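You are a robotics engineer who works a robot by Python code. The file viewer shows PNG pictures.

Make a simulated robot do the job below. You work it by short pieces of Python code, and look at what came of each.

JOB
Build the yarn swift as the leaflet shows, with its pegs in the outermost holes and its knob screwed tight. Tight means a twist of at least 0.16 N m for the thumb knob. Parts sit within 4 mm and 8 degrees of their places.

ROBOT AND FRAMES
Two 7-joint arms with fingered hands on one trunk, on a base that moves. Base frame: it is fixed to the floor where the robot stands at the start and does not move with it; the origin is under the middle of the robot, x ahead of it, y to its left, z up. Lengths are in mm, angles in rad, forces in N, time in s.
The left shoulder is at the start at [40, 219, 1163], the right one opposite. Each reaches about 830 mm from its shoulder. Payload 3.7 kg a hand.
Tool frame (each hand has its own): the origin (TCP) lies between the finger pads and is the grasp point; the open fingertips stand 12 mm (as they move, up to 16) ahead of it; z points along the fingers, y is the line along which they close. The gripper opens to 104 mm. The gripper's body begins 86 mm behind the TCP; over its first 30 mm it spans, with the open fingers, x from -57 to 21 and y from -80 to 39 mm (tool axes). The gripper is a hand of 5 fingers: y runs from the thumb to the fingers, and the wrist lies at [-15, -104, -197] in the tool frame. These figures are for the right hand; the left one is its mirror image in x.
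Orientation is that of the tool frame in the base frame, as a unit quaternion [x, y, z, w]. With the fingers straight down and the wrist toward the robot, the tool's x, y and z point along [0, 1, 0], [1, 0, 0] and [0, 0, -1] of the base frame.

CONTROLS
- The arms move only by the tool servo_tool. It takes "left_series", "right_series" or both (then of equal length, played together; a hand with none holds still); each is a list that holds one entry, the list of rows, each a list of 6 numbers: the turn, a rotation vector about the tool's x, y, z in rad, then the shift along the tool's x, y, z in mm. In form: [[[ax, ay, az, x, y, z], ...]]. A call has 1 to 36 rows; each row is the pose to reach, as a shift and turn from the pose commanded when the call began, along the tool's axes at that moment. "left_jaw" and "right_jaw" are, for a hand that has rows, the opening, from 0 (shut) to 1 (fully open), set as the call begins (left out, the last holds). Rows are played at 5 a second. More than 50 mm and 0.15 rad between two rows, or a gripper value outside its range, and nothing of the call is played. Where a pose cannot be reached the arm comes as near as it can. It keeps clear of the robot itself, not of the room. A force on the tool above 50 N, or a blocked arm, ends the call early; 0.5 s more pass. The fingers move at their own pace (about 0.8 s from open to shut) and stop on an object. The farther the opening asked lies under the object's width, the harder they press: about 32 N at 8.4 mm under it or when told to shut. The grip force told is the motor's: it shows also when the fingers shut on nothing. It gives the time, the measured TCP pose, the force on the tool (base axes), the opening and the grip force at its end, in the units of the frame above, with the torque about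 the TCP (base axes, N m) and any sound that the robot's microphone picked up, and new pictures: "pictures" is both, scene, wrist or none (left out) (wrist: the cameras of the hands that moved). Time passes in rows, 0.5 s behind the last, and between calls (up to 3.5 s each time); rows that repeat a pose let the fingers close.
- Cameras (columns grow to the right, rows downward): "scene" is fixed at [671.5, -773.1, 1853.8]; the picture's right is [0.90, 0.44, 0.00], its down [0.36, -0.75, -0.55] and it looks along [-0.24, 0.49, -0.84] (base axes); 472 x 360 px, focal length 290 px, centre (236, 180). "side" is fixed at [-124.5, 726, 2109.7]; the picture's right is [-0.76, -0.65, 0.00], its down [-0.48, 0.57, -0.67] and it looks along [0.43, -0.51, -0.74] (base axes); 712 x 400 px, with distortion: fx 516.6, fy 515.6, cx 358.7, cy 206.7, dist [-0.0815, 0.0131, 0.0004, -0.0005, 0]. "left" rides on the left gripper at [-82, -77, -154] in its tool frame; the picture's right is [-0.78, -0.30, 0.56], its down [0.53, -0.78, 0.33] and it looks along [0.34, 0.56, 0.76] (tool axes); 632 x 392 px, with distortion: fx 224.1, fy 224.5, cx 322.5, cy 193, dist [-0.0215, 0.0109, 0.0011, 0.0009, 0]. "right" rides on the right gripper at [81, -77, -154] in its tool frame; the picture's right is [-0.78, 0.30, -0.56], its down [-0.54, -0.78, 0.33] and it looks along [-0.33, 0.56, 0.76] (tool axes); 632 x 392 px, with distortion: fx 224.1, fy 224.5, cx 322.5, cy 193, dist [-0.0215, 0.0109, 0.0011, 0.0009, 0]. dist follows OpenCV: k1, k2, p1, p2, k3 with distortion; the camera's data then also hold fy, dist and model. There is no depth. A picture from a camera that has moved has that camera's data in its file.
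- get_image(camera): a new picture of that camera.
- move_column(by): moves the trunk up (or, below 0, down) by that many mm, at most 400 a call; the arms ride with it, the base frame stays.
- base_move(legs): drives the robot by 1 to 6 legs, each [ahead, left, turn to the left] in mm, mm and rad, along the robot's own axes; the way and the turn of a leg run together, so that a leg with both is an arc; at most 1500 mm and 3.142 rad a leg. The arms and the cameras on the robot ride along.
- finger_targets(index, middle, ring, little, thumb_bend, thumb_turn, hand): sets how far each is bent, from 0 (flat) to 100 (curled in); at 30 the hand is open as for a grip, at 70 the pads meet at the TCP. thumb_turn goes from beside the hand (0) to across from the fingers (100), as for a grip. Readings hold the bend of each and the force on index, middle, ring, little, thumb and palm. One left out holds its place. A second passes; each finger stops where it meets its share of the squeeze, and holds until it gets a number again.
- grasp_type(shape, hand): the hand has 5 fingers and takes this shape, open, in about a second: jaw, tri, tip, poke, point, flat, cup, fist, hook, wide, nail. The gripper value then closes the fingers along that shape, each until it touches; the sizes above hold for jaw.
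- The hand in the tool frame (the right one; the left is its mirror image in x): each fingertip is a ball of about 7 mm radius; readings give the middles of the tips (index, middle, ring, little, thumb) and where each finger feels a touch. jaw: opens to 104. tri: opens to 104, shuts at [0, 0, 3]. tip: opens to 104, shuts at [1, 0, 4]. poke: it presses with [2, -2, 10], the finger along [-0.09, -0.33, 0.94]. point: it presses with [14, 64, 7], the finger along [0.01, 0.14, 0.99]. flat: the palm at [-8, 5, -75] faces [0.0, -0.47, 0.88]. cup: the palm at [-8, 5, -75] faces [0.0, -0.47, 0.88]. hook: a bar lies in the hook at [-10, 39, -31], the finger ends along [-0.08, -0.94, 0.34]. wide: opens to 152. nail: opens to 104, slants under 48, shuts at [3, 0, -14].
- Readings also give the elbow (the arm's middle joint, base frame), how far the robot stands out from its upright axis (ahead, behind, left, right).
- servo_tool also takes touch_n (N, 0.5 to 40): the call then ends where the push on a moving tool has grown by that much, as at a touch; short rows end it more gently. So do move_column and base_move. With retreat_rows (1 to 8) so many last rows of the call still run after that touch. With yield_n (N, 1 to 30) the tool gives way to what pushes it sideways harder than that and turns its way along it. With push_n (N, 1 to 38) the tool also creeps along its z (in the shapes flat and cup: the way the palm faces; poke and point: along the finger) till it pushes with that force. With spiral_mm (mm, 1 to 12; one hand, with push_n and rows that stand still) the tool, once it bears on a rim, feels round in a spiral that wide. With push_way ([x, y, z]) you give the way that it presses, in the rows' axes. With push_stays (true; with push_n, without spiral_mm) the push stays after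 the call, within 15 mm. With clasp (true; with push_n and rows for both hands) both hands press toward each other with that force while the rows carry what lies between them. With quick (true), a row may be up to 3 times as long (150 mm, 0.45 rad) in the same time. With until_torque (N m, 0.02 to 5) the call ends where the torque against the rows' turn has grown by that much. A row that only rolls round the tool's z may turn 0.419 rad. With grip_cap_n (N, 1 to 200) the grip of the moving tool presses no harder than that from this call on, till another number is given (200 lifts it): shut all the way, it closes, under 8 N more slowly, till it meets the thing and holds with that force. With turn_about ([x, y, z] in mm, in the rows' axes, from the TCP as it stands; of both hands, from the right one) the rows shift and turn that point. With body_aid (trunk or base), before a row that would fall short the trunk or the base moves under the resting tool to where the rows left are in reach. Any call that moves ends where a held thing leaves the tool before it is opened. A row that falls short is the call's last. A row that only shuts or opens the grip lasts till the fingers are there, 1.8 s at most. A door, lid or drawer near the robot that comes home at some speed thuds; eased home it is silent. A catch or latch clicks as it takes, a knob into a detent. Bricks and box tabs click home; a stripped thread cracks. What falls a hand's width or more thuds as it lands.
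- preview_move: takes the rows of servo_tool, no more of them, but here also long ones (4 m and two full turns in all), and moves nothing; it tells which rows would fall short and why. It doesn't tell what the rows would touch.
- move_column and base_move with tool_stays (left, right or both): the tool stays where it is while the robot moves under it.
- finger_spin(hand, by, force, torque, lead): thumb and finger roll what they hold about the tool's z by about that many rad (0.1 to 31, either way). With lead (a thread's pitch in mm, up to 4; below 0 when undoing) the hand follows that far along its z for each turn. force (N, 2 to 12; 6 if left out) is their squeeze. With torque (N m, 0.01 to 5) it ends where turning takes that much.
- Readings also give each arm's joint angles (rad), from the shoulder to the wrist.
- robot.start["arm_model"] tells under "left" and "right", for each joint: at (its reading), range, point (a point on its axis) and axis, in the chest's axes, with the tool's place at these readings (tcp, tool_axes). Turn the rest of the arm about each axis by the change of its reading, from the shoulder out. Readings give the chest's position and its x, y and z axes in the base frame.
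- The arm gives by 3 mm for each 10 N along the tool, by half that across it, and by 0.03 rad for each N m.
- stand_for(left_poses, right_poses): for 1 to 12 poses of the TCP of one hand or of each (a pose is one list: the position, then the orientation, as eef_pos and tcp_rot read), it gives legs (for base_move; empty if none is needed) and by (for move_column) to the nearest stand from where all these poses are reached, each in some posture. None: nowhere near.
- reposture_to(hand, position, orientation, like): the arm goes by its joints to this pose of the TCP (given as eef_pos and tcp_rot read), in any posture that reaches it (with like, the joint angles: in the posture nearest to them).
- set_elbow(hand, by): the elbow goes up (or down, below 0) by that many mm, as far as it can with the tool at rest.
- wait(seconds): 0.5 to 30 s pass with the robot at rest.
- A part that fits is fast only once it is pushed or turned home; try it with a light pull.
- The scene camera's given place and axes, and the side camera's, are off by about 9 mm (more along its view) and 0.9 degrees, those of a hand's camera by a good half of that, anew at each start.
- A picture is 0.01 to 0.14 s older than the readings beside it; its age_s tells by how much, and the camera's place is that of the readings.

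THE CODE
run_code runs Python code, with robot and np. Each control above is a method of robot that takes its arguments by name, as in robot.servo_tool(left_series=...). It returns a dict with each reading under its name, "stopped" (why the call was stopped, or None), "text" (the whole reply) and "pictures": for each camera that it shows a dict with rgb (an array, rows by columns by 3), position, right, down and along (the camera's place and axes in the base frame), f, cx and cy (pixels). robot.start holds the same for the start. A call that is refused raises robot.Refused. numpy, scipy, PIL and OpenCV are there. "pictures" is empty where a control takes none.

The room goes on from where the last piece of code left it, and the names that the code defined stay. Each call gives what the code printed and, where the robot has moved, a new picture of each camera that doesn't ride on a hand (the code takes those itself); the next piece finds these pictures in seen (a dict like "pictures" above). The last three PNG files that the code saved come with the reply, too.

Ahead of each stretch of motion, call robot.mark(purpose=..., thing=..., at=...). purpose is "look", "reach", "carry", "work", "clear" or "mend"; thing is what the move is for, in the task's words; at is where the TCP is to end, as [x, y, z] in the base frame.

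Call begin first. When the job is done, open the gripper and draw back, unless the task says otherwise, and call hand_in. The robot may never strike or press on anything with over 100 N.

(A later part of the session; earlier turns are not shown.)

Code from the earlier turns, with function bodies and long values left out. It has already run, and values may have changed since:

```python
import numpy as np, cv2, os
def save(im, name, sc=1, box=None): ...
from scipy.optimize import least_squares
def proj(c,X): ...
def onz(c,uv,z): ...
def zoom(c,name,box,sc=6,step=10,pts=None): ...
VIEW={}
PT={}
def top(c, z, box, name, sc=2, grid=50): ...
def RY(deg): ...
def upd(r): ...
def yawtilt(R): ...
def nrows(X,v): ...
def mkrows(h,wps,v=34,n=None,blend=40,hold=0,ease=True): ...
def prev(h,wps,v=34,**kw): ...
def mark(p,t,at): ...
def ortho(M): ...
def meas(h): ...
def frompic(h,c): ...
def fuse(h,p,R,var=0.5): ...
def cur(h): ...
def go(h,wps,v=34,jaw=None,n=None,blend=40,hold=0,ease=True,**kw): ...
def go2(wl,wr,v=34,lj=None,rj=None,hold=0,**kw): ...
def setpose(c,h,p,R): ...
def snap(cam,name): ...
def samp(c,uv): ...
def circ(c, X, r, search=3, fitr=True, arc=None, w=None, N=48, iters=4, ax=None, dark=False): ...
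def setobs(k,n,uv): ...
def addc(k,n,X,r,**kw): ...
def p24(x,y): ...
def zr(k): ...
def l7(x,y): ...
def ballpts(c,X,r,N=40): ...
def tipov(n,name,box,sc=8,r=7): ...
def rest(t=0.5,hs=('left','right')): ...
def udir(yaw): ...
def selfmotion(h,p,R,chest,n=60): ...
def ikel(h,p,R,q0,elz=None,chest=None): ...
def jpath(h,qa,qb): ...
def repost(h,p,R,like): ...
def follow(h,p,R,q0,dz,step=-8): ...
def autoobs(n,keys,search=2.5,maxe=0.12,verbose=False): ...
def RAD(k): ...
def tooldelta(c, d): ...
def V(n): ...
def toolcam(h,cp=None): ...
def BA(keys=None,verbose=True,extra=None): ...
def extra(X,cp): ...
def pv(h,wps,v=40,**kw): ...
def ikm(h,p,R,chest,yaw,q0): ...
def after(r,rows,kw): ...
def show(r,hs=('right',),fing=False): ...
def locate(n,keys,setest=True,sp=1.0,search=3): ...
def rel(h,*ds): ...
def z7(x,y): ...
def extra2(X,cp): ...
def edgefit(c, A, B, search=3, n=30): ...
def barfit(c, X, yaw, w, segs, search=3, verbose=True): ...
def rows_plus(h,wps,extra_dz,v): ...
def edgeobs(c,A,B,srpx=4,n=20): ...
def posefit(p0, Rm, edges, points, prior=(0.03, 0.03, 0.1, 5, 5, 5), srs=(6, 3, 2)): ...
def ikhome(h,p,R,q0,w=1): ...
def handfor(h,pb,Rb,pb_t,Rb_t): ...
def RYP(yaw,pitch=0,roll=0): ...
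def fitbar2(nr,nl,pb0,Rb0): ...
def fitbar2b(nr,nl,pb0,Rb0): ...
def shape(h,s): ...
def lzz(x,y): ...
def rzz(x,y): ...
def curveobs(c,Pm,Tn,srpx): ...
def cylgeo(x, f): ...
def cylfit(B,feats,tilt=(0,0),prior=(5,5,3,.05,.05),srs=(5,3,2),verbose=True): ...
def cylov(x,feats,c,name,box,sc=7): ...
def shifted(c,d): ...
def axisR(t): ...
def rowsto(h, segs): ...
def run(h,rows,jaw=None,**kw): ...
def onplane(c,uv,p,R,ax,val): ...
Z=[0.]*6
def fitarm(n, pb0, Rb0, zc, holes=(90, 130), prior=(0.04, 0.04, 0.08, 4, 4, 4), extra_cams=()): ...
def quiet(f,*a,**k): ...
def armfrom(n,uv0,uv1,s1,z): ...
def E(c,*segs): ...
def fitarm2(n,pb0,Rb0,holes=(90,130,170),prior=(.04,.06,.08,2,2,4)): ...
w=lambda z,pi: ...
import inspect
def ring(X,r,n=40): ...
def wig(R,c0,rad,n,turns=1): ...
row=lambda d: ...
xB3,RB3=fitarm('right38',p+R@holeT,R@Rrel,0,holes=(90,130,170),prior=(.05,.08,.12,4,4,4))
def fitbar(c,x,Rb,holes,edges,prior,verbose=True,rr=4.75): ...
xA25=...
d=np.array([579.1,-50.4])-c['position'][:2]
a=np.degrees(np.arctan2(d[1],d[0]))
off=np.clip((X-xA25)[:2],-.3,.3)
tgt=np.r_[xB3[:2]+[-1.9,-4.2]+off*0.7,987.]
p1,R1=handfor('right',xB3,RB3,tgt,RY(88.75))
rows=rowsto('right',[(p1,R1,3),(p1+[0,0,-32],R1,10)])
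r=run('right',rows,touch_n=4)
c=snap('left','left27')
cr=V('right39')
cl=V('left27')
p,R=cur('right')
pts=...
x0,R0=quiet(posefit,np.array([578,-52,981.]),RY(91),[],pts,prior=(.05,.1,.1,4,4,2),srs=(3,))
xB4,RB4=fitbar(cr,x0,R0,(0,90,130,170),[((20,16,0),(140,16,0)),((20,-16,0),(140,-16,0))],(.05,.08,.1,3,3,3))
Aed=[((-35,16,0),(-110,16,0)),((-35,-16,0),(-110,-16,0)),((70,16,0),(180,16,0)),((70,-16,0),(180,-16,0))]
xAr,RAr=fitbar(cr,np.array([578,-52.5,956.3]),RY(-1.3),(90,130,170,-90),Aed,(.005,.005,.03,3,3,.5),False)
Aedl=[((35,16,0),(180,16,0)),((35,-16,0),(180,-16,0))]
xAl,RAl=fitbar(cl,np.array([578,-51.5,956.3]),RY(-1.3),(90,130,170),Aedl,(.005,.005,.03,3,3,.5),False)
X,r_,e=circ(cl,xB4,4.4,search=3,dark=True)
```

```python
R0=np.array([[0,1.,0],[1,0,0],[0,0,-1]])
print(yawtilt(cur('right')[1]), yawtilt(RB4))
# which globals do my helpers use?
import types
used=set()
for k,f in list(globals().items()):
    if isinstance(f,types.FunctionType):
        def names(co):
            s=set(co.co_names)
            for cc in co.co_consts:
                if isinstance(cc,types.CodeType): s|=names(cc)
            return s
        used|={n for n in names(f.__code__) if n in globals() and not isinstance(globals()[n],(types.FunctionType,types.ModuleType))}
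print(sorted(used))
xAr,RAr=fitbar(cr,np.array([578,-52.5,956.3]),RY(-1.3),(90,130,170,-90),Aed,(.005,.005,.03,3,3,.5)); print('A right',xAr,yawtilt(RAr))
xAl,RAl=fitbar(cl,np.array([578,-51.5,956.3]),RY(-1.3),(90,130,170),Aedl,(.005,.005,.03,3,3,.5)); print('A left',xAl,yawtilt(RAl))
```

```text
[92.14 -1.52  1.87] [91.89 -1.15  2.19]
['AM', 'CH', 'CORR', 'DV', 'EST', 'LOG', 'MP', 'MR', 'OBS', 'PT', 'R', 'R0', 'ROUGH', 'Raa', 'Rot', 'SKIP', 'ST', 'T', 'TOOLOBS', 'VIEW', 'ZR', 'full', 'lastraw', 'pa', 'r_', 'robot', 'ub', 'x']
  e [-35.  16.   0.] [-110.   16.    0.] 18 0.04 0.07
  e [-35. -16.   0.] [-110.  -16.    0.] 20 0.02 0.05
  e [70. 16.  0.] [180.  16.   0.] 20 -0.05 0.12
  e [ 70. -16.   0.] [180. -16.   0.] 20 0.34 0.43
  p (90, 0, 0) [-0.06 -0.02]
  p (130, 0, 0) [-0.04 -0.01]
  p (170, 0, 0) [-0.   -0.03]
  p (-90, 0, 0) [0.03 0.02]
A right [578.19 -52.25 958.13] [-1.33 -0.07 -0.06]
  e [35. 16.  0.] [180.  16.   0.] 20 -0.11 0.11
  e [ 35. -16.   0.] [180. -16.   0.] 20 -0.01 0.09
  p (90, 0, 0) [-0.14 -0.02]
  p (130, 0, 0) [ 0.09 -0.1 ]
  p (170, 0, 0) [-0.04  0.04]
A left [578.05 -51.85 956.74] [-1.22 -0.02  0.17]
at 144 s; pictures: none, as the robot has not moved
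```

```python
def offB(nr,nl,xB,RB):
    cr=V(nr); cl=V(nl)
    xB,RB=fitbar(cr,xB,RB,(0,90,130,170),[((20,16,0),(140,16,0)),((20,-16,0),(140,-16,0))],(.05,.08,.1,3,3,3),False)
    xAr,RAr=fitbar(cr,np.array([578,-52,957]),RY(-1.3),(90,130,170,-90),Aed,(.005,.005,.03,3,3,1.5),False)
    xAl,RAl=fitbar(cl,np.array([578,-51.7,956.5]),RY(-1.3),(90,130,170),Aedl,(.005,.005,.03,3,3,.5),False)
    h=xB[2]-xAr[2]
    X,r_,e=circ(cl,np.r_[xB[:2],xAl[2]+h],4.35,search=3,dark=True)
    print('B',xB,yawtilt(RB),'h',round(h,2),'A',xAr,yawtilt(RAr)[0].round(2),yawtilt(RAl)[0].round(2),'off R',(xAr-xB)[:2],'off L',(xAl-X)[:2],round(r_,2),round(e,2))
    return xB,RB,(xAr-xB)[:2],(xAl-X)[:2],h,yawtilt(RAr)[0]
mark('mend','upper arm',[608,-50,952])
p,R=cur('right')
tgt=xB4+[-1.6,2.85,2.0]
p1,R1=handfor('right',xB4,RB4,tgt,RY(88.7))
r=run('right',rowsto('right',[(p+[0,0,2],R,1),(p1,R1,2)])); show(r,fing=True)
snap('right','right40'); snap('left','left28')
xB5,RB5,oR,oL,h,yA=offB('right40','left28',tgt,RY(88.7))
zoom(V('left28'),'z1.png',(545,155,605,205),12)
```

```text
dev right [ 0.87  0.95 -0.25] [ 0.1   0.08 -0.1 ]
t 145.2 stopped None
right [607.54 -50.23 979.19] ypr [88.93 -0.38 -0.29] F [0.0, 0.0, -0.8] M [0.0, -0.04, -0.03] w 20.1 grip 32.3 elb [393.1, -293.1, 1040.6] q [1.121, 0.274, -0.66, 1.304, 1.353, -1.658, -0.775]
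  tips [[5.2, 18.3, 4.2], [-11.0, 18.1, 4.3], [-27.1, 17.8, -0.2], [-42.7, 15.3, -12.9], [-1.6, -22.5, 2.6]] ff [18.0, 8.1, 3.4, 0.0, 29.3, 0.0] touch [[4.6, 13.9, 3.9], [-10.3, 13.4, 3.3], [-27.4, 12.8, 0.3], None, [-1.0, -18.3, 3.1]]
  >> right joints allow a turn about the tool's z of [3.665, -1.047]
 picdev right [ 0.81 -1.99 -0.7 ]
 picdev left [ 0.71  0.63 -0.56]
B [577.98 -51.21 982.28] [86.78  0.01 -1.6 ] h 23.68 A [579.21 -52.29 958.6 ] -1.46 -1.19 off R [ 1.23 -1.08] off L [ 1.06 -1.49] 4.42 0.02
at 145 s; pictures: scene, side, z1.png
```

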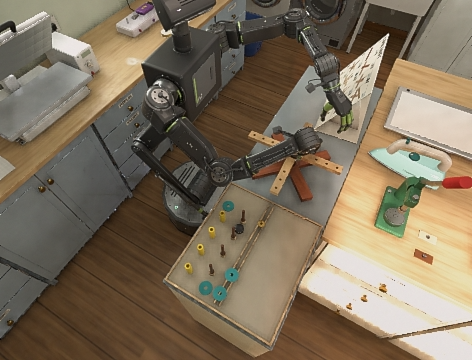

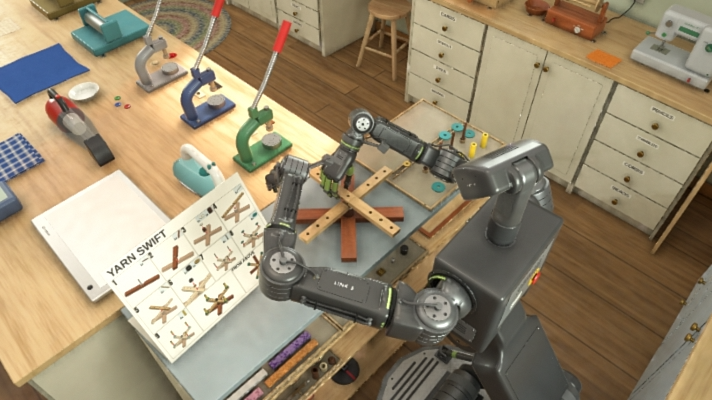

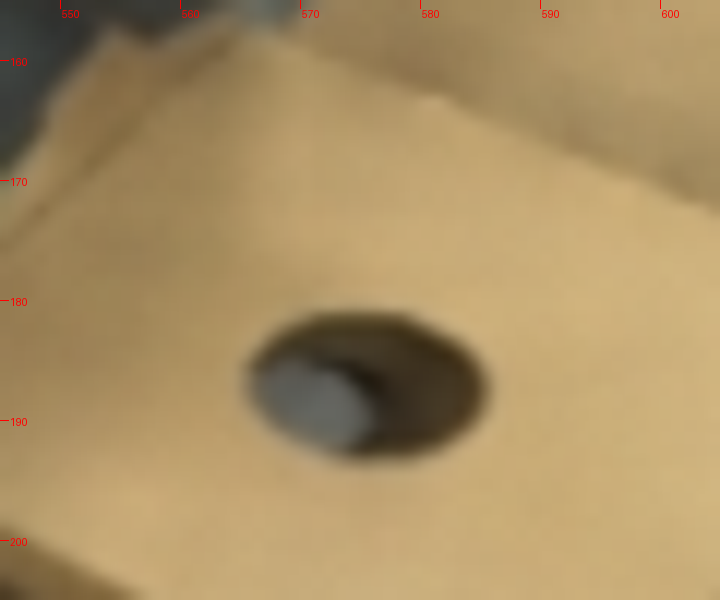

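```python
mark('carry','upper arm',[608,-50,952])
tgt=xB5+[1.2,-1.1,0.3]
p1,R1=handfor('right',xB5,RB5,tgt,RY(88.5))
print(p1,yawtilt(R1))
rows=rowsto('right',[(p1,R1,2),(p1+[0,0,-4],R1,3),(p1+[0,0,-25],R1,7)])
r=run('right',rows,touch_n=3); show(r,fing=True)
snap('right','right41'); snap('left','left29')
p,R=cur('right')
xB6,RB6,oR,oL,h,yA=offB('right41','left29',tgt+(p-p1),RY(88.5))
zoom(V('left29'),'z1.png',(525,155,615,235),10); zoom(V('right41'),'z2.png',(245,180,335,260),10)
```

```text
[608.76 -50.82 978.53] [90.6  -0.43  1.33]
 dev right [-0.26  1.72  0.02] [0.15 0.28 0.08]
t 148.0 stopped stopped in row 11 (right hand): the force on the tool changed by as much as was asked; the commanded pose now lies on the row's line, as far along as the tool got
right [608.67 -50.23 961.58] ypr [90.62 -0.47  1.4 ] F [-0.4, -0.4, 0.8] M [0.04, 0.0, -0.03] w 20.1 grip 31.5 elb [394.5, -286.1, 1040.5] q [1.112, 0.257, -0.667, 1.236, 1.367, -1.662, -0.84]
  tips [[5.2, 18.3, 4.2], [-11.0, 18.1, 4.3], [-27.1, 17.8, -0.2], [-42.7, 15.3, -12.9], [0.2, -22.2, 3.5]] ff [18.1, 8.0, 3.1, 0.1, 29.4, 0.0] touch [[5.0, 14.2, 3.9], [-11.0, 13.2, 3.8], [-27.5, 12.6, 0.3], None, [-0.9, -18.1, 3.2]]
  >> right joints allow a turn about the tool's z of [3.316, -0.873]
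 picdev right [-0.27 -1.4  -0.17]
 picdev left [ 0.44  0.37 -0.64]
B [578.99 -51.79 965.77] [88.35 -0.55  0.83] h 8.11 A [578.59 -52.8  957.66] -1.76 -1.63 off R [-0.4  -1.01] off L [-0.6  -0.28] 5.0 0.09
at 148 s; pictures: scene, side, z1.png, z2.png
```

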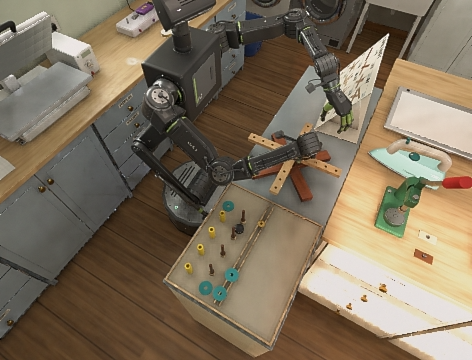

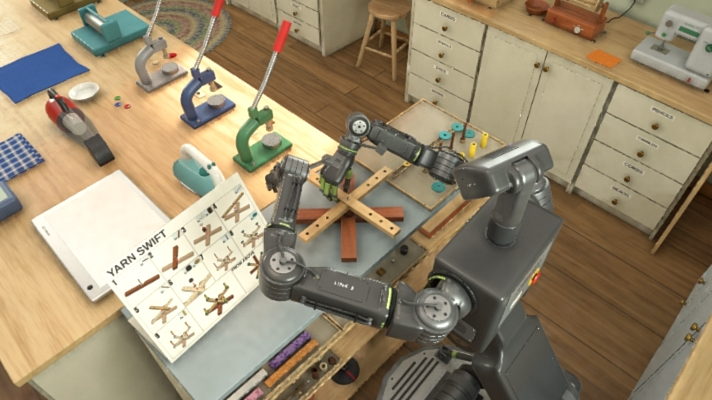

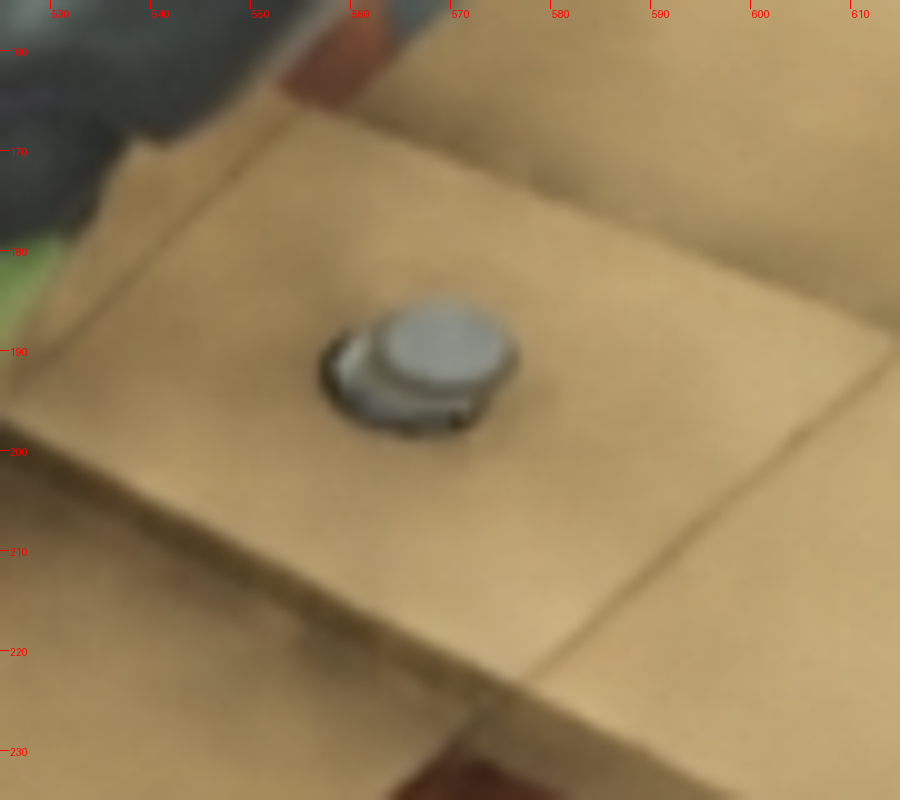

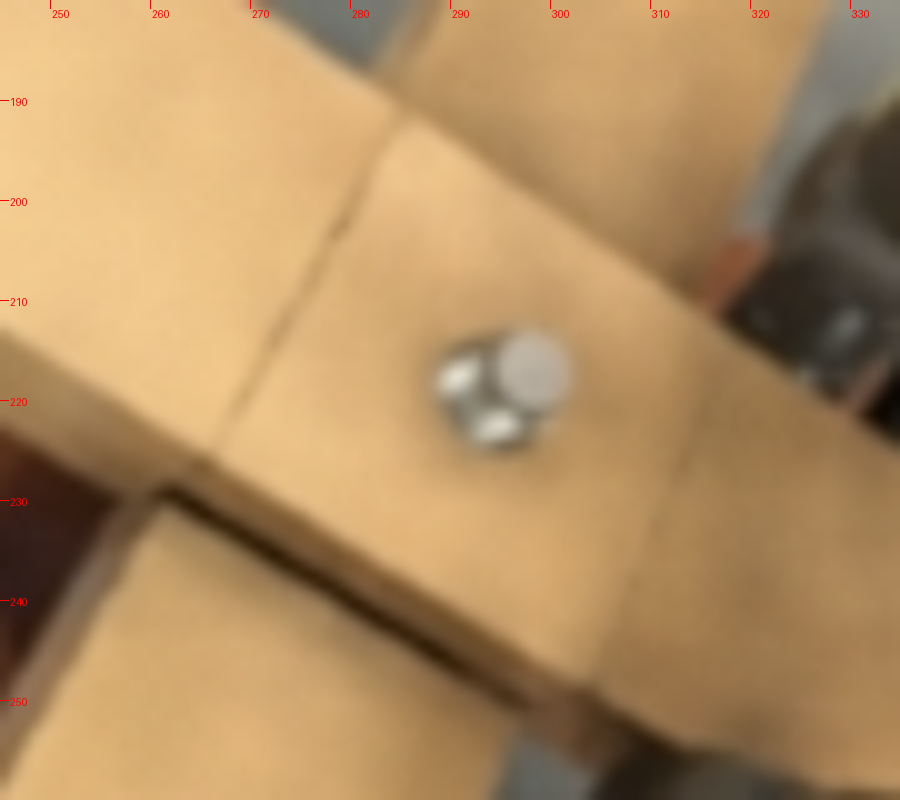

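```python
tgt=xB6+[-0.55,-0.8,0.4]
p1,R1=handfor('right',xB6,RB6,tgt,RY(88.3))
print(p1,yawtilt(R1))
rows=rowsto('right',[(p1,R1,2),(p1+[0,0,-10],R1,5)])
r=run('right',rows,touch_n=4); show(r,fing=True)
snap('right','right42'); snap('left','left30')
p,R=cur('right')
xB7,RB7,oR,oL,h,yA=offB('right42','left30',tgt+(p-p1),RY(88.5))
zoom(V('left30'),'z1.png',(525,155,615,235),10); zoom(V('right42'),'z2.png',(245,180,335,260),10)
```

```text
[608.11 -51.45 962.35] [90.57  0.12  0.63]
 dev right [-0.21  1.75  0.02] [0.12 0.06 0.  ]
t 150.1 stopped stopped in row 7 (right hand): the force on the tool changed by as much as was asked; the commanded pose now lies on the row's line, as far along as the tool got
right [608.03 -50.81 954.29] ypr [90.57  0.09  0.64] F [2.2, 2.0, -0.1] M [0.06, -0.06, -0.06] w 12.6 grip 31.9 elb [392.4, -290.1, 1034.9] q [1.098, 0.265, -0.674, 1.258, 1.349, -1.649, -0.841]
  tips [[12.0, 15.2, 4.9], [-10.0, 16.3, 6.1], [-27.6, 16.9, 0.3], [-43.7, 10.0, -12.7], [2.5, -18.0, 3.3]] ff [27.7, 10.0, 3.7, 0.0, 31.8, 0.0] touch [[13.1, 15.6, 4.8], [-12.0, 14.9, 9.1], [-27.5, 14.7, 0.9], None, [1.9, -17.2, 2.6]]
  >> right joints allow a turn about the tool's z of [3.316, -0.873]
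 picdev right [ 0.71 -1.06  2.36]
 picdev left [ 0.44  0.78 -0.5 ]
B [575.84 -54.35 960.13] [91.24  2.12  0.47] h 3.94 A [579.6  -53.87 956.18] -0.22 2.62 off R [3.76 0.48] off L [12.52 -0.36] 4.16 0.33
at 150 s; pictures: scene, side, z1.png, z2.png
```

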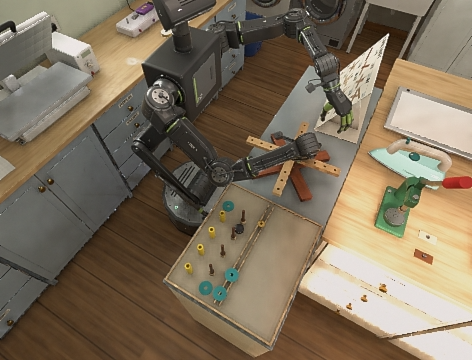

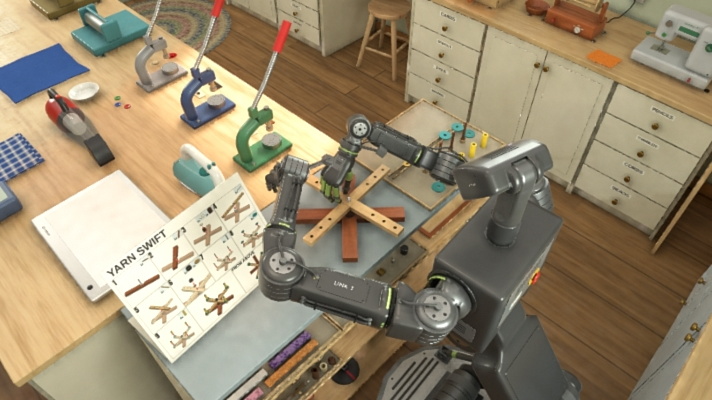

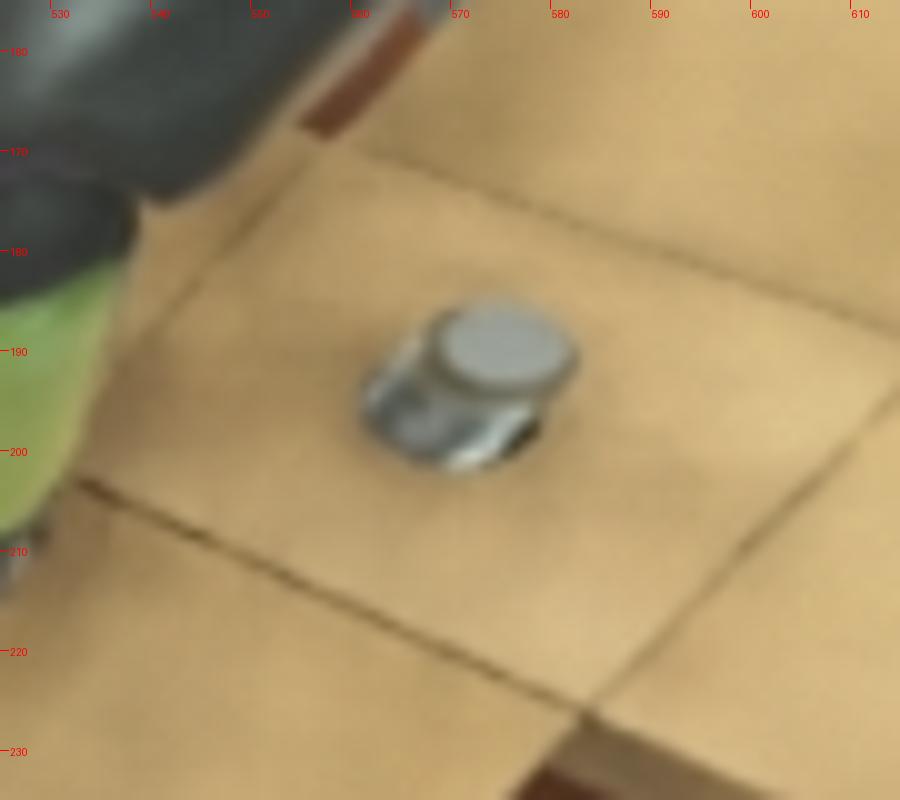

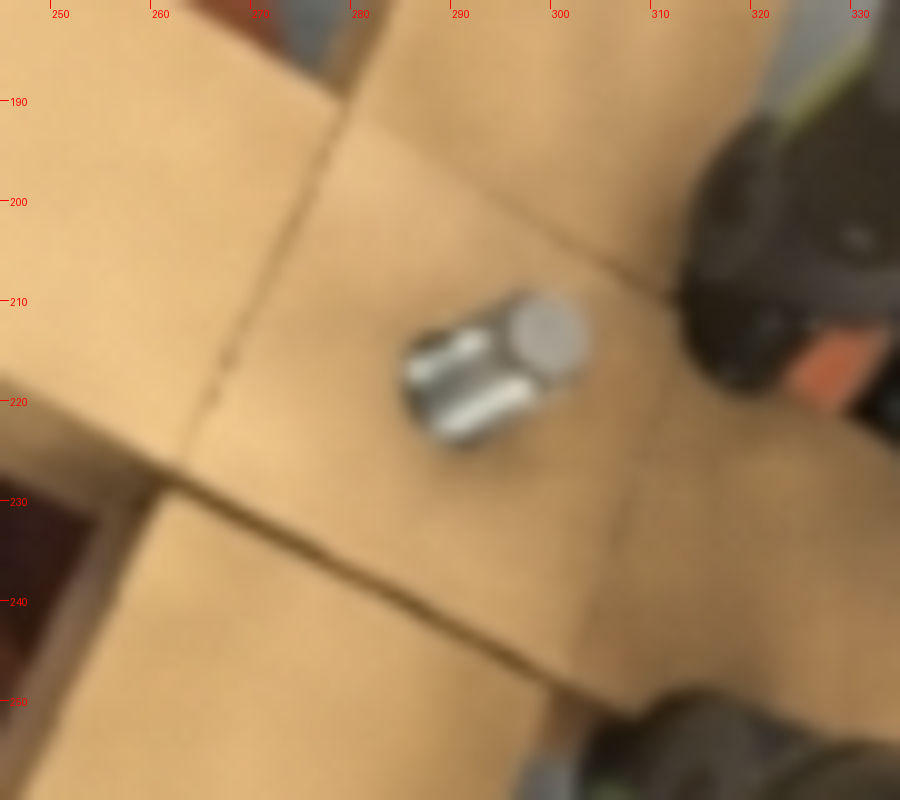

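```python
p,R=cur('right')
mark('clear','upper arm',list(p+[0,0,0]))
r=run('right',[Z]*2,jaw=0.44); show(r,fing=True)
c=snap('right','right43'); save(c,'r.png',2)
c=snap('left','left31'); save(c,'l.png',2)
zoom(V('right43'),'z2.png',(245,180,335,260),10)
```

```text
dev right [-0.52  0.99  0.38] [-0.01  0.16  0.12]
t 151.6 stopped None
right [608.11 -50.87 955.01] ypr [90.59  0.11  0.67] F [1.0, 0.1, 0.6] M [0.04, -0.03, 0.0] w 45.8 grip 0.0 elb [392.4, -290.1, 1034.9] q [1.098, 0.265, -0.674, 1.257, 1.351, -1.651, -0.841]
  tips [[6.0, 30.3, 3.9], [-10.7, 30.4, 4.3], [-27.3, 29.9, 0.0], [-42.6, 33.2, -11.5], [0.1, -30.6, 2.1]] ff [0.1, 0.0, 0.0, 0.1, 0.2, 0.0] touch None
  >> right_mean force [0.42, 0.09, 0.53]
  >> right joints allow a turn about the tool's z of [3.316, -0.873]
 picdev right [ 0.08 -1.85 -0.56]
 picdev left [ 0.41  0.39 -0.45]
at 152 s; pictures: scene, side, r.png, l.png, z2.png
```

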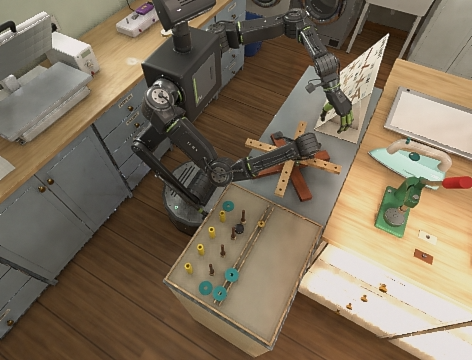

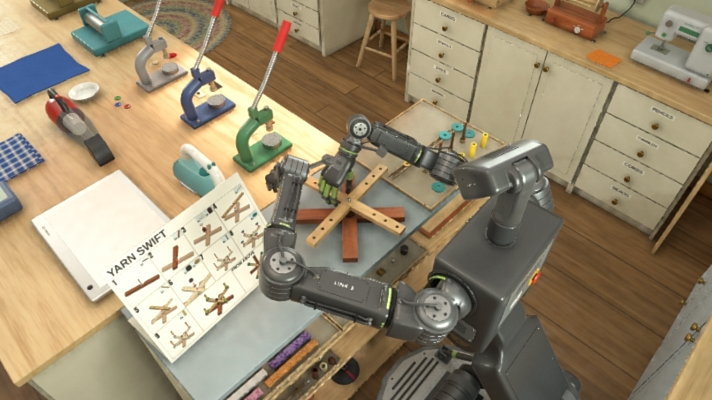

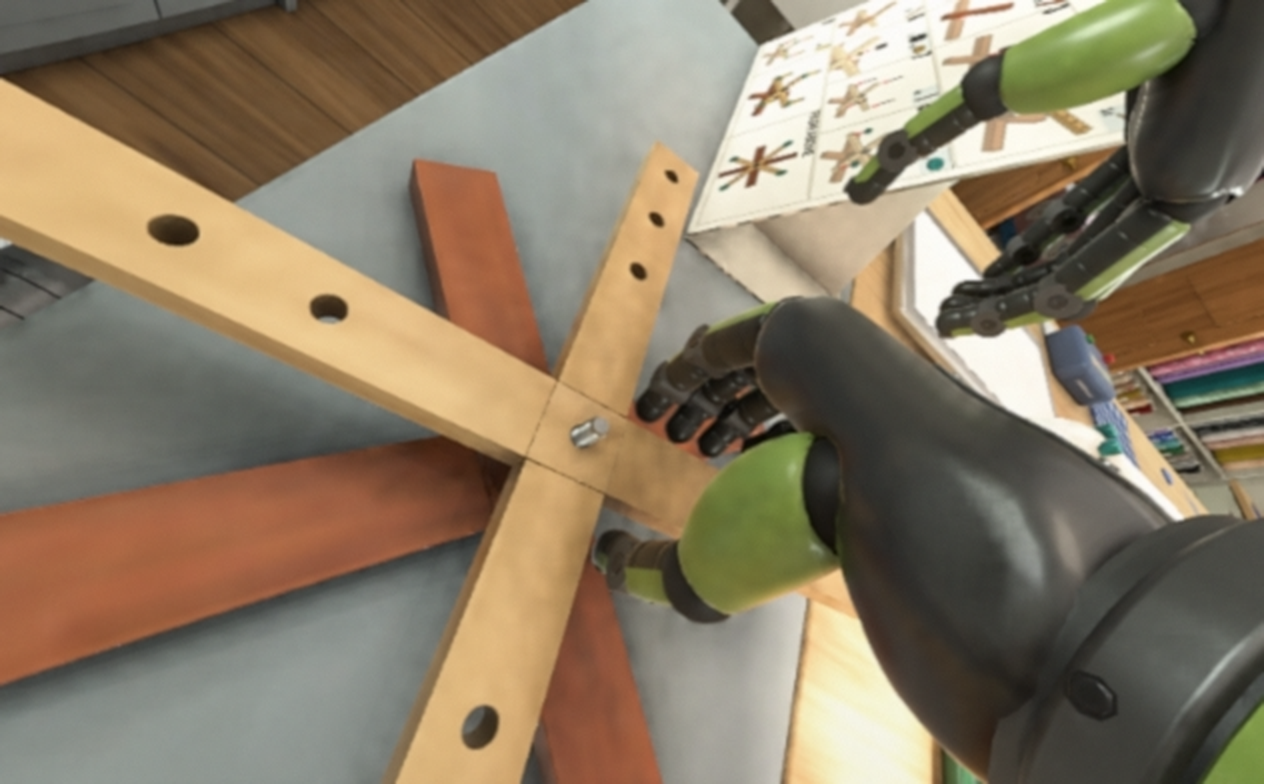

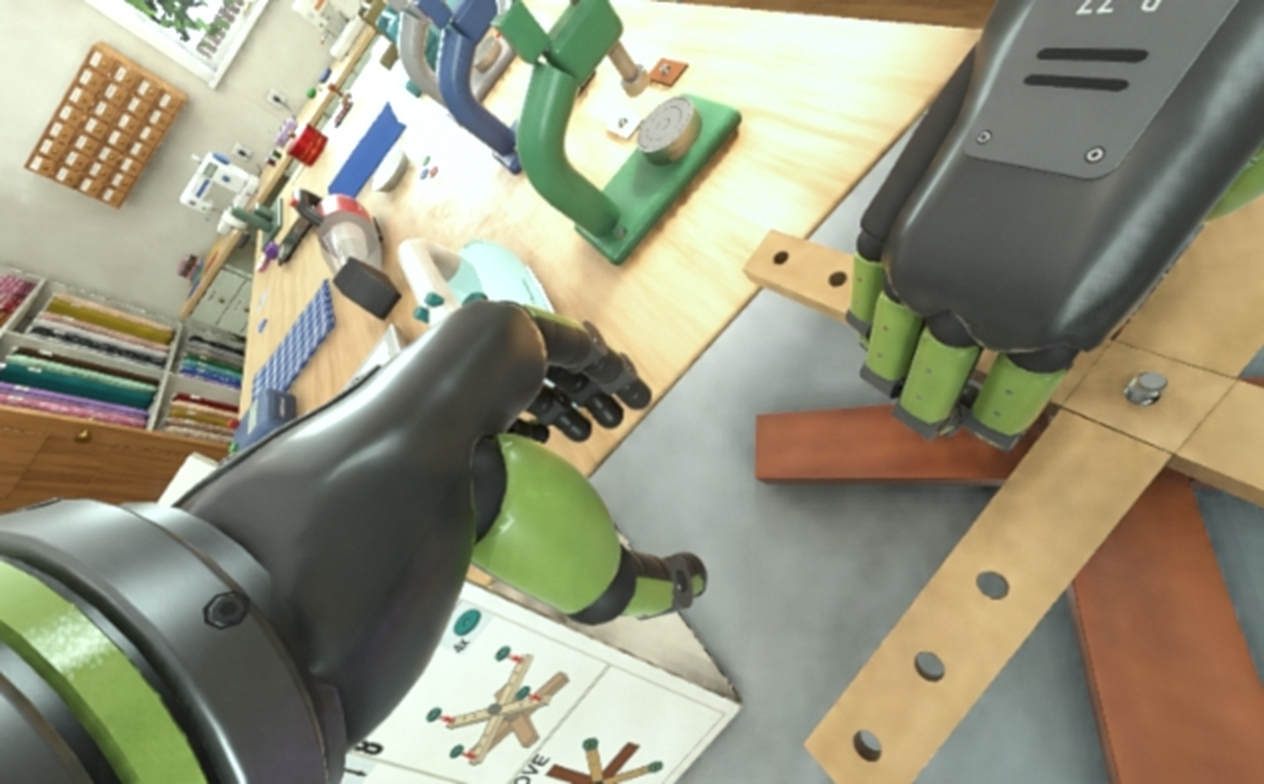

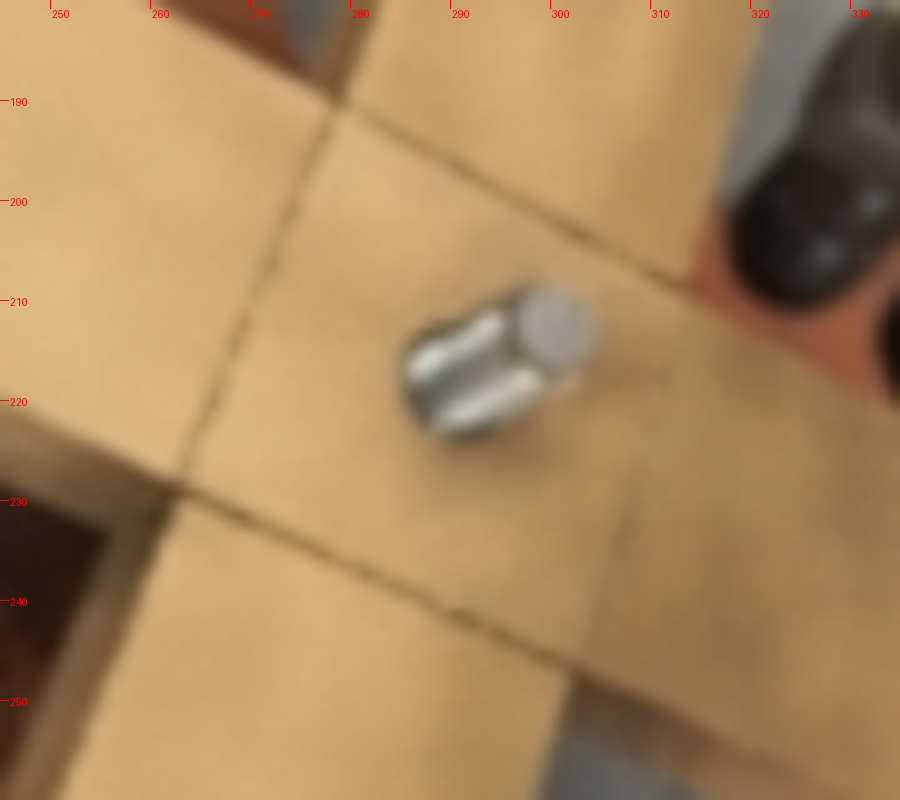

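```python
cr=V('right43'); cl=V('left31')
def rotorfit(c,x,yaw,holesA,holesB,prior=(.004,.004,.08,5,5,1.0),verbose=False):
    Rr=RY(yaw); x=np.array(x,float)
    for it in range(4):
        pts=[]
        for L in [(s,0,0) for s in holesA]+[(0,-s,0) for s in holesB]:
            X0=x+Rr@L; uv=proj(c,X0)[0]
            if not(12<uv[0]<620 and 8<uv[1]<384): continue
            X,r2,e=circ(c,X0,4.75,search=4 if it<2 else 2)
            if e<0.25 and abs(r2-4.75)<.7: pts.append((c,L,proj(c,X)[0],.2))
        x,Rr=(posefit if verbose and it==3 else lambda *a,**k:quiet(posefit,*a,**k))(x,Rr,[],pts,prior=prior,srs=(3,))
    return x,Rr,len(pts)
for uv in ((329,308),(173,229),(638,271),(656,219),(671,176),(479,727)): print(onz(cr,np.array(uv)/2,956.3))
x,Rr,n=rotorfit(cr,(575,-53.5,956.3),5.5,(90,130,170,-90),(90,130),verbose=True); print(x,yawtilt(Rr),n)
x,Rr,n=rotorfit(cl,(575,-52.5,956.3),5.5,(90,130,170),(-170,-130),verbose=True); print(x,yawtilt(Rr),n)
print(PT)
```

```text
[485.22 -59.73 956.3 ]
[444.69 -63.11 956.3 ]
[567.21  38.52 956.3 ]
[563.26  78.82 956.3 ]
[559.4  118.83 956.3 ]
[ 584.17 -142.83  956.3 ]
  p (90, 0, 0) [ 0.03 -0.16]
  p (130, 0, 0) [-0.02  0.03]
  p (170, 0, 0) [0.05 0.11]
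  p (-90, 0, 0) [-0.02 -2.33]
  p (0, -90, 0) [ 0.18 -0.11]
  p (0, -130, 0) [-0.13  0.14]
[575.45 -52.05 957.27] [5.27 0.25 0.05] 6
  p (90, 0, 0) [ 0.62 -0.02]
  p (130, 0, 0) [0.04 0.06]
  p (170, 0, 0) [-0.38 -0.06]
  p (0, 170, 0) [-0.18  0.04]
  p (0, 130, 0) [0.07 0.01]
[574.64 -53.15 958.44] [ 5.25 -0.18 -0.12] 5
{'spacer': array([ 524.36, -286.14,  924.67]), 'disc1': array([ 435.91, -332.42,  891.32]), 'brass': array([ 576.05, -347.43,  898.4 ]), 'bar2h': array([ 619.31, -489.68,  910.26]), 'armAh': array([ 667.67, -465.01,  896.12]), 'armBh': array([ 718.42, -454.19,  904.32]), 'armA1': array([ 677.42, -295.13,  904.34]), 'armB1': array([ 726.34, -284.21,  904.34]), 'peg1top': array([ 511.54, -365.58,  973.87]), 'sl1': array([ 443.01, -391.79,  943.52]), 'white': array([ 512.52, -471.52,  891.26]), 'spintop': array([439.12, -19.06, 973.  ]), 'spinbase': array([437.66, -19.86, 892.39]), 'b1_far': array([ 451.45, -189.49,  902.36]), 'b1_near': array([ 408.04, -187.13,  904.95]), 'b1_n1': array([458.34, -42.9 , 903.05]), 'b1_n2': array([417.38, -40.13, 902.64]), 'b1_n3': array([418.62,   6.22, 900.11]), 'trayNL': array([ 394.71, -233.79,  900.39]), 'trayFL': array([ 766.12, -259.14,  898.99]), 'armA2': array([ 675.09, -335.13,  904.29]), 'armA3': array([ 672.74, -375.11,  904.34]), 'armA4': array([ 662.17, -554.93,  904.32]), 'armA5': array([ 659.91, -594.91,  904.34]), 'armB2': array([ 724.46, -324.25,  904.33]), 'armB3': array([ 722.52, -364.27,  904.35]), 'armB4': array([ 714.1 , -544.24,  904.32]), 'disc3': array([ 564.03, -555.35,  899.03]), 'disc4': array([ 560.18, -623.37,  899.03]), 'sl2': array([ 438.76, -461.69,  943.76]), 'sl3': array([ 434.69, -531.66,  943.53]), 'disc2': array([ 499.22, -627.62,  892.2 ]), 'sl4': array([ 425.72, -602.17,  945.5 ]), 'armA6':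 array([ 657.46, -634.89,  904.33]), 'armB5': array([ 712.23, -584.14,  904.33]), 'armB6': array([ 706.36, -624.11,  904.46]), 'sp_top2': array([540.14, -36.58, 972.29]), 'c1': array([565.48, -15.79, 899.54]), 'c2': array([520.76, -11.99, 900.86]), 'c3': array([560.96, -61.48, 900.39]), 'c4': array([516.85, -57.26, 900.59]), 'sp_base2': array([541.54, -36.95, 890.08]), 'peg2top': array([ 507.87, -435.29,  973.86]), 'peg3top': array([ 503.96, -504.77,  973.85]), 'peg4top': array([ 500.25, -574.9 ,  973.84])}
at 152 s; pictures: none, as the robot has not moved
```

```python
K=np.array([[512,-400,900.]])
for nm,(cam,c0) in VIEW.items():
    c=V(nm)
    d=K[0]-c['position']
    if d@np.array(c['along'])<=0: continue
    uv=proj(c,K)[0]; H,W=c['rgb'].shape[:2]
    if 10<uv[0]<W-10 and 10<uv[1]<H-10 and d@np.array(c['along'])/np.linalg.norm(d)>0.5: print(nm,c['position'].round(0),uv.round(0),round(np.linalg.norm(d)))
```

```text
left0 [ 348. -132. 1336.] [589. 112.] 537
right0 [ 224. -313. 1291.] [293. 170.] 494
scene0 [ 676. -777. 1853.] [239. 228.] 1038
side0 [-124.  726. 2110.] [432. 166.] 1771
right1 [ 296. -313. 1291.] [280. 196.] 455
right2 [ 541. -442. 1117.] [ 56. 317.] 223
scene2 [ 676. -777. 1853.] [239. 228.] 1038
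side2 [-124.  726. 2110.] [432. 166.] 1771
right3 [ 497. -469. 1225.] [ 99. 253.] 332
right4 [ 543. -442. 1196.] [ 89. 309.] 300
right5 [ 388. -419. 1184.] [205. 180.] 311
right9 [ 539. -444. 1070.] [ 15. 322.] 178
right15 [ 441. -218. 1095.] [373. 317.] 276
right16 [ 441. -217. 1065.] [395. 319.] 256
sideN [-124.  726. 2110.] [432. 166.] 1771
right20 [ 408. -452. 1125.] [254. 190.] 253
sceneN [ 676. -777. 1853.] [239. 228.] 1038
right21 [ 407. -453. 1033.] [296. 150.] 178
right22 [ 406. -454. 1032.] [297. 149.] 178
right23 [ 406. -455. 1136.] [253. 192.] 265
sideX [-124.  726. 2110.] [432. 166.] 1771
at 152 s; pictures: none, as the robot has not moved
```

```python
for nm,f,w in (('right21','z1.png',45),('right9','z2.png',50),('right16','z3.png',35)):
    c=V(nm); m=proj(c,K)[0]
    b=(max(0,m[0]-w),m[1]-w,max(0,m[0]-w)+2*w,min(392,m[1]+w))
    zoom(c,f,b,int(900/(2*w)))
```

```text
at 152 s; pictures: z1.png, z2.png, z3.png
```

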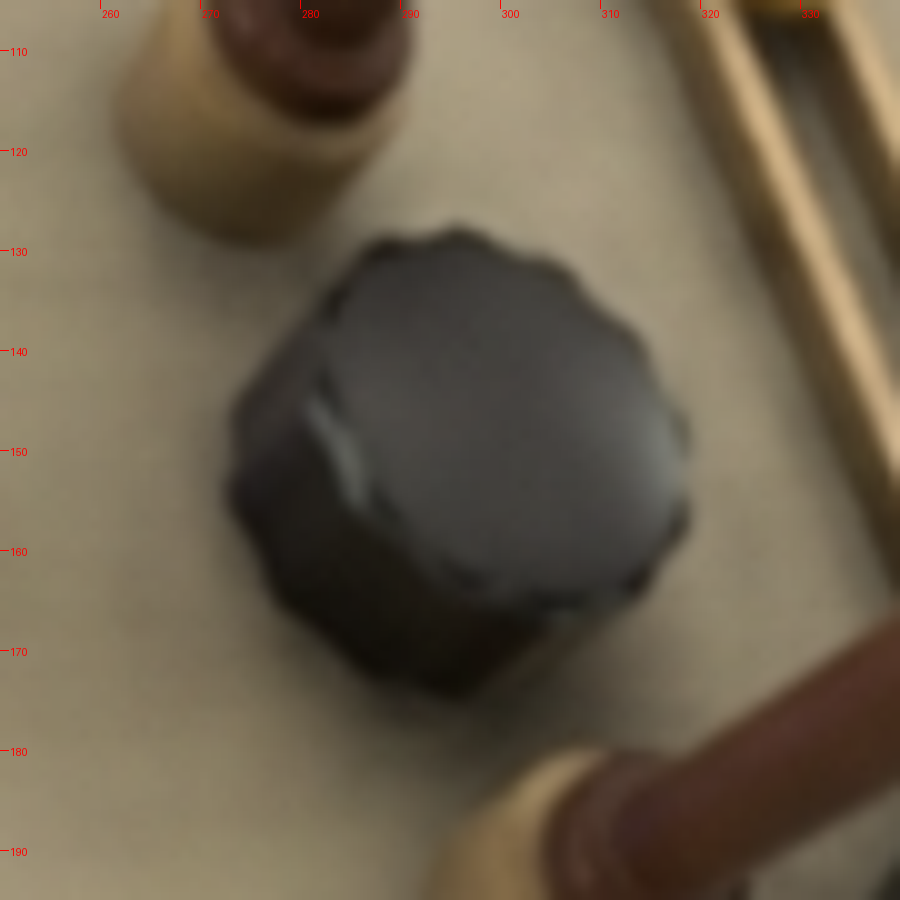

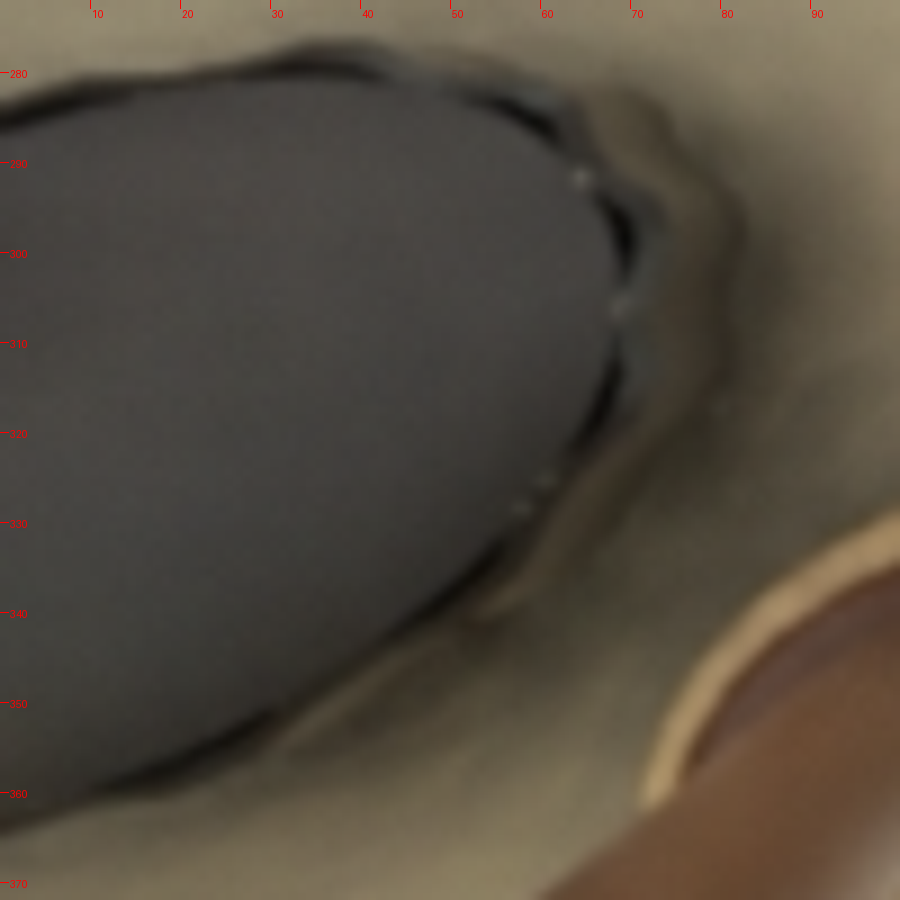

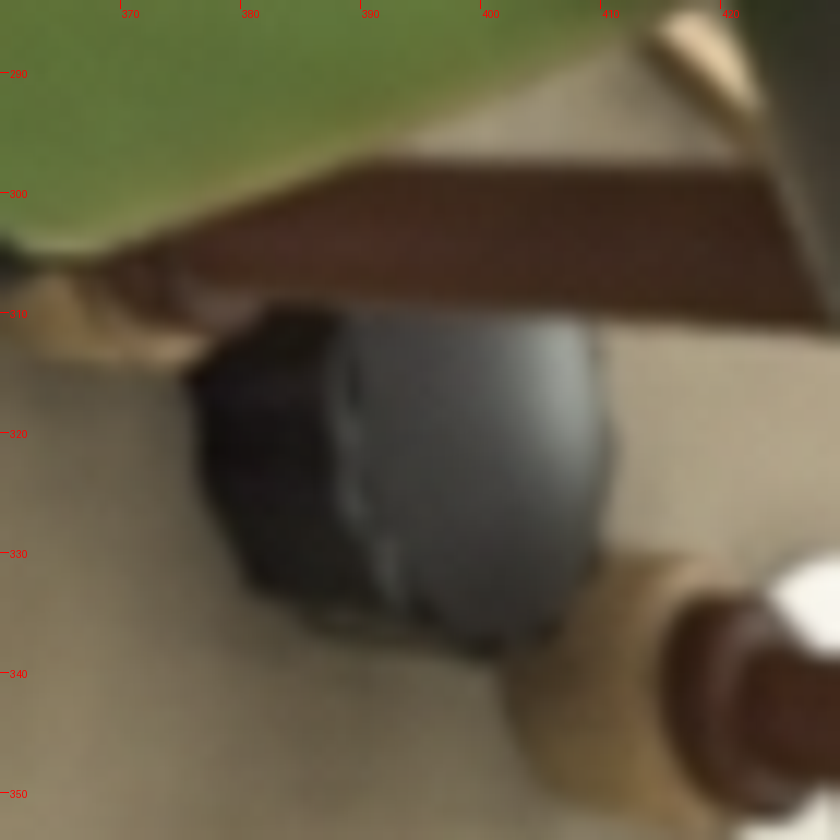

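```python
obs={'right21':([(295.5,127.8),(305,131),(313.5,139),(318.6,148),(318.6,157),(314,164),(288.5,129),(283,135)],[(272.5,154),(277,165),(286,172.5),(295,174.5),(273.5,147)]),
     'right9':([(36,276.5),(8,280.5),(62,282),(72,296),(70,318),(16,360)],[(82.5,297),(80,315),(57,339),(69,281.5)]),
     'right16':([(411,321),(410.5,312),(409,331),(402,338.7),(388,318),(389,327)],[(375.8,315),(376.5,324),(380.5,333)])}
def res(q):
    o=[]
    for nm,(tp,bt) in obs.items():
        c=V(nm)
        for uv in tp: o.append(np.linalg.norm(onz(c,np.array(uv,float),q[2])[:2]-q[:2])-q[3])
        for uv in bt: o.append(np.linalg.norm(onz(c,np.array(uv,float),q[4])[:2]-q[:2])-q[3])
    return np.array(o)
s=least_squares(res,[512,-400,908,16,889]); print(s.x,np.round(s.fun,1))
for nm,f in (('right27','z1.png'),('right23','z2.png')):
    c=V(nm); top(c,898,(490,610,-420,-300),f,7,10)
```

```text
Traceback (most recent call last):
  File "code111", line 12, in <module>
    s=least_squares(res,[512,-400,908,16,889]); print(s.x,np.round(s.fun,1))
  File "code111", line 9, in res
    for uv in tp: o.append(np.linalg.norm(onz(c,np.array(uv,float),q[2])[:2]-q[:2])-q[3])
                                          ~~~^^^^^^^^^^^^^^^^^^^^^^^^^^^
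  File "code3", line 19, in onz
    o,d=ray(c,uv); return o+d*(z-o[2])/d[2]
        ~~~^^^^^^
  File "code3", line 16, in ray
    p=cv2.undistortPointsIter(np.array([[uv]],float),K(c),D(c),None,None,(3,50,1e-9))[0,0]
                                                     ~^^^
TypeError: 'numpy.ndarray' object is not callable
at 152 s; pictures: none, as the robot has not moved
```

```python
import linecache
def K(c): return np.array([[c['f'],0,c['cx']],[0,c.get('fy',c['f']),c['cy']],[0,0,1.]])
SAFE={k:f for k,f in globals().items() if isinstance(f,types.FunctionType) and k not in('res','row','names')}
SAFE['R0']=R0.copy(); SAFE['Z']=list(Z)
s=least_squares(res,[512,-400,908,16,889]); print(s.x,np.round(s.fun,1))
for nm,f in (('right21','z1.png'),('right23','z2.png')):
    c=V(nm); top(c,898,(490,610,-420,-300),f,7,10)
```

```text
[ 513.91 -400.03  905.05   16.63  889.56] [ 0.1  0.2 -0.2  0.3 -0.1 -0.4 -0.1 -0.7  0.1  0.3  0.1 -0.5 -0.3 -0.   0.   0.1 -0.3  0.1 -0.1  0.1  0.3 -0.1  0.  -0.3  1.  -0.7  0.1 -0.2  0.8 -0.7  0.1
  0.9]
at 152 s; pictures: z1.png, z2.png
```

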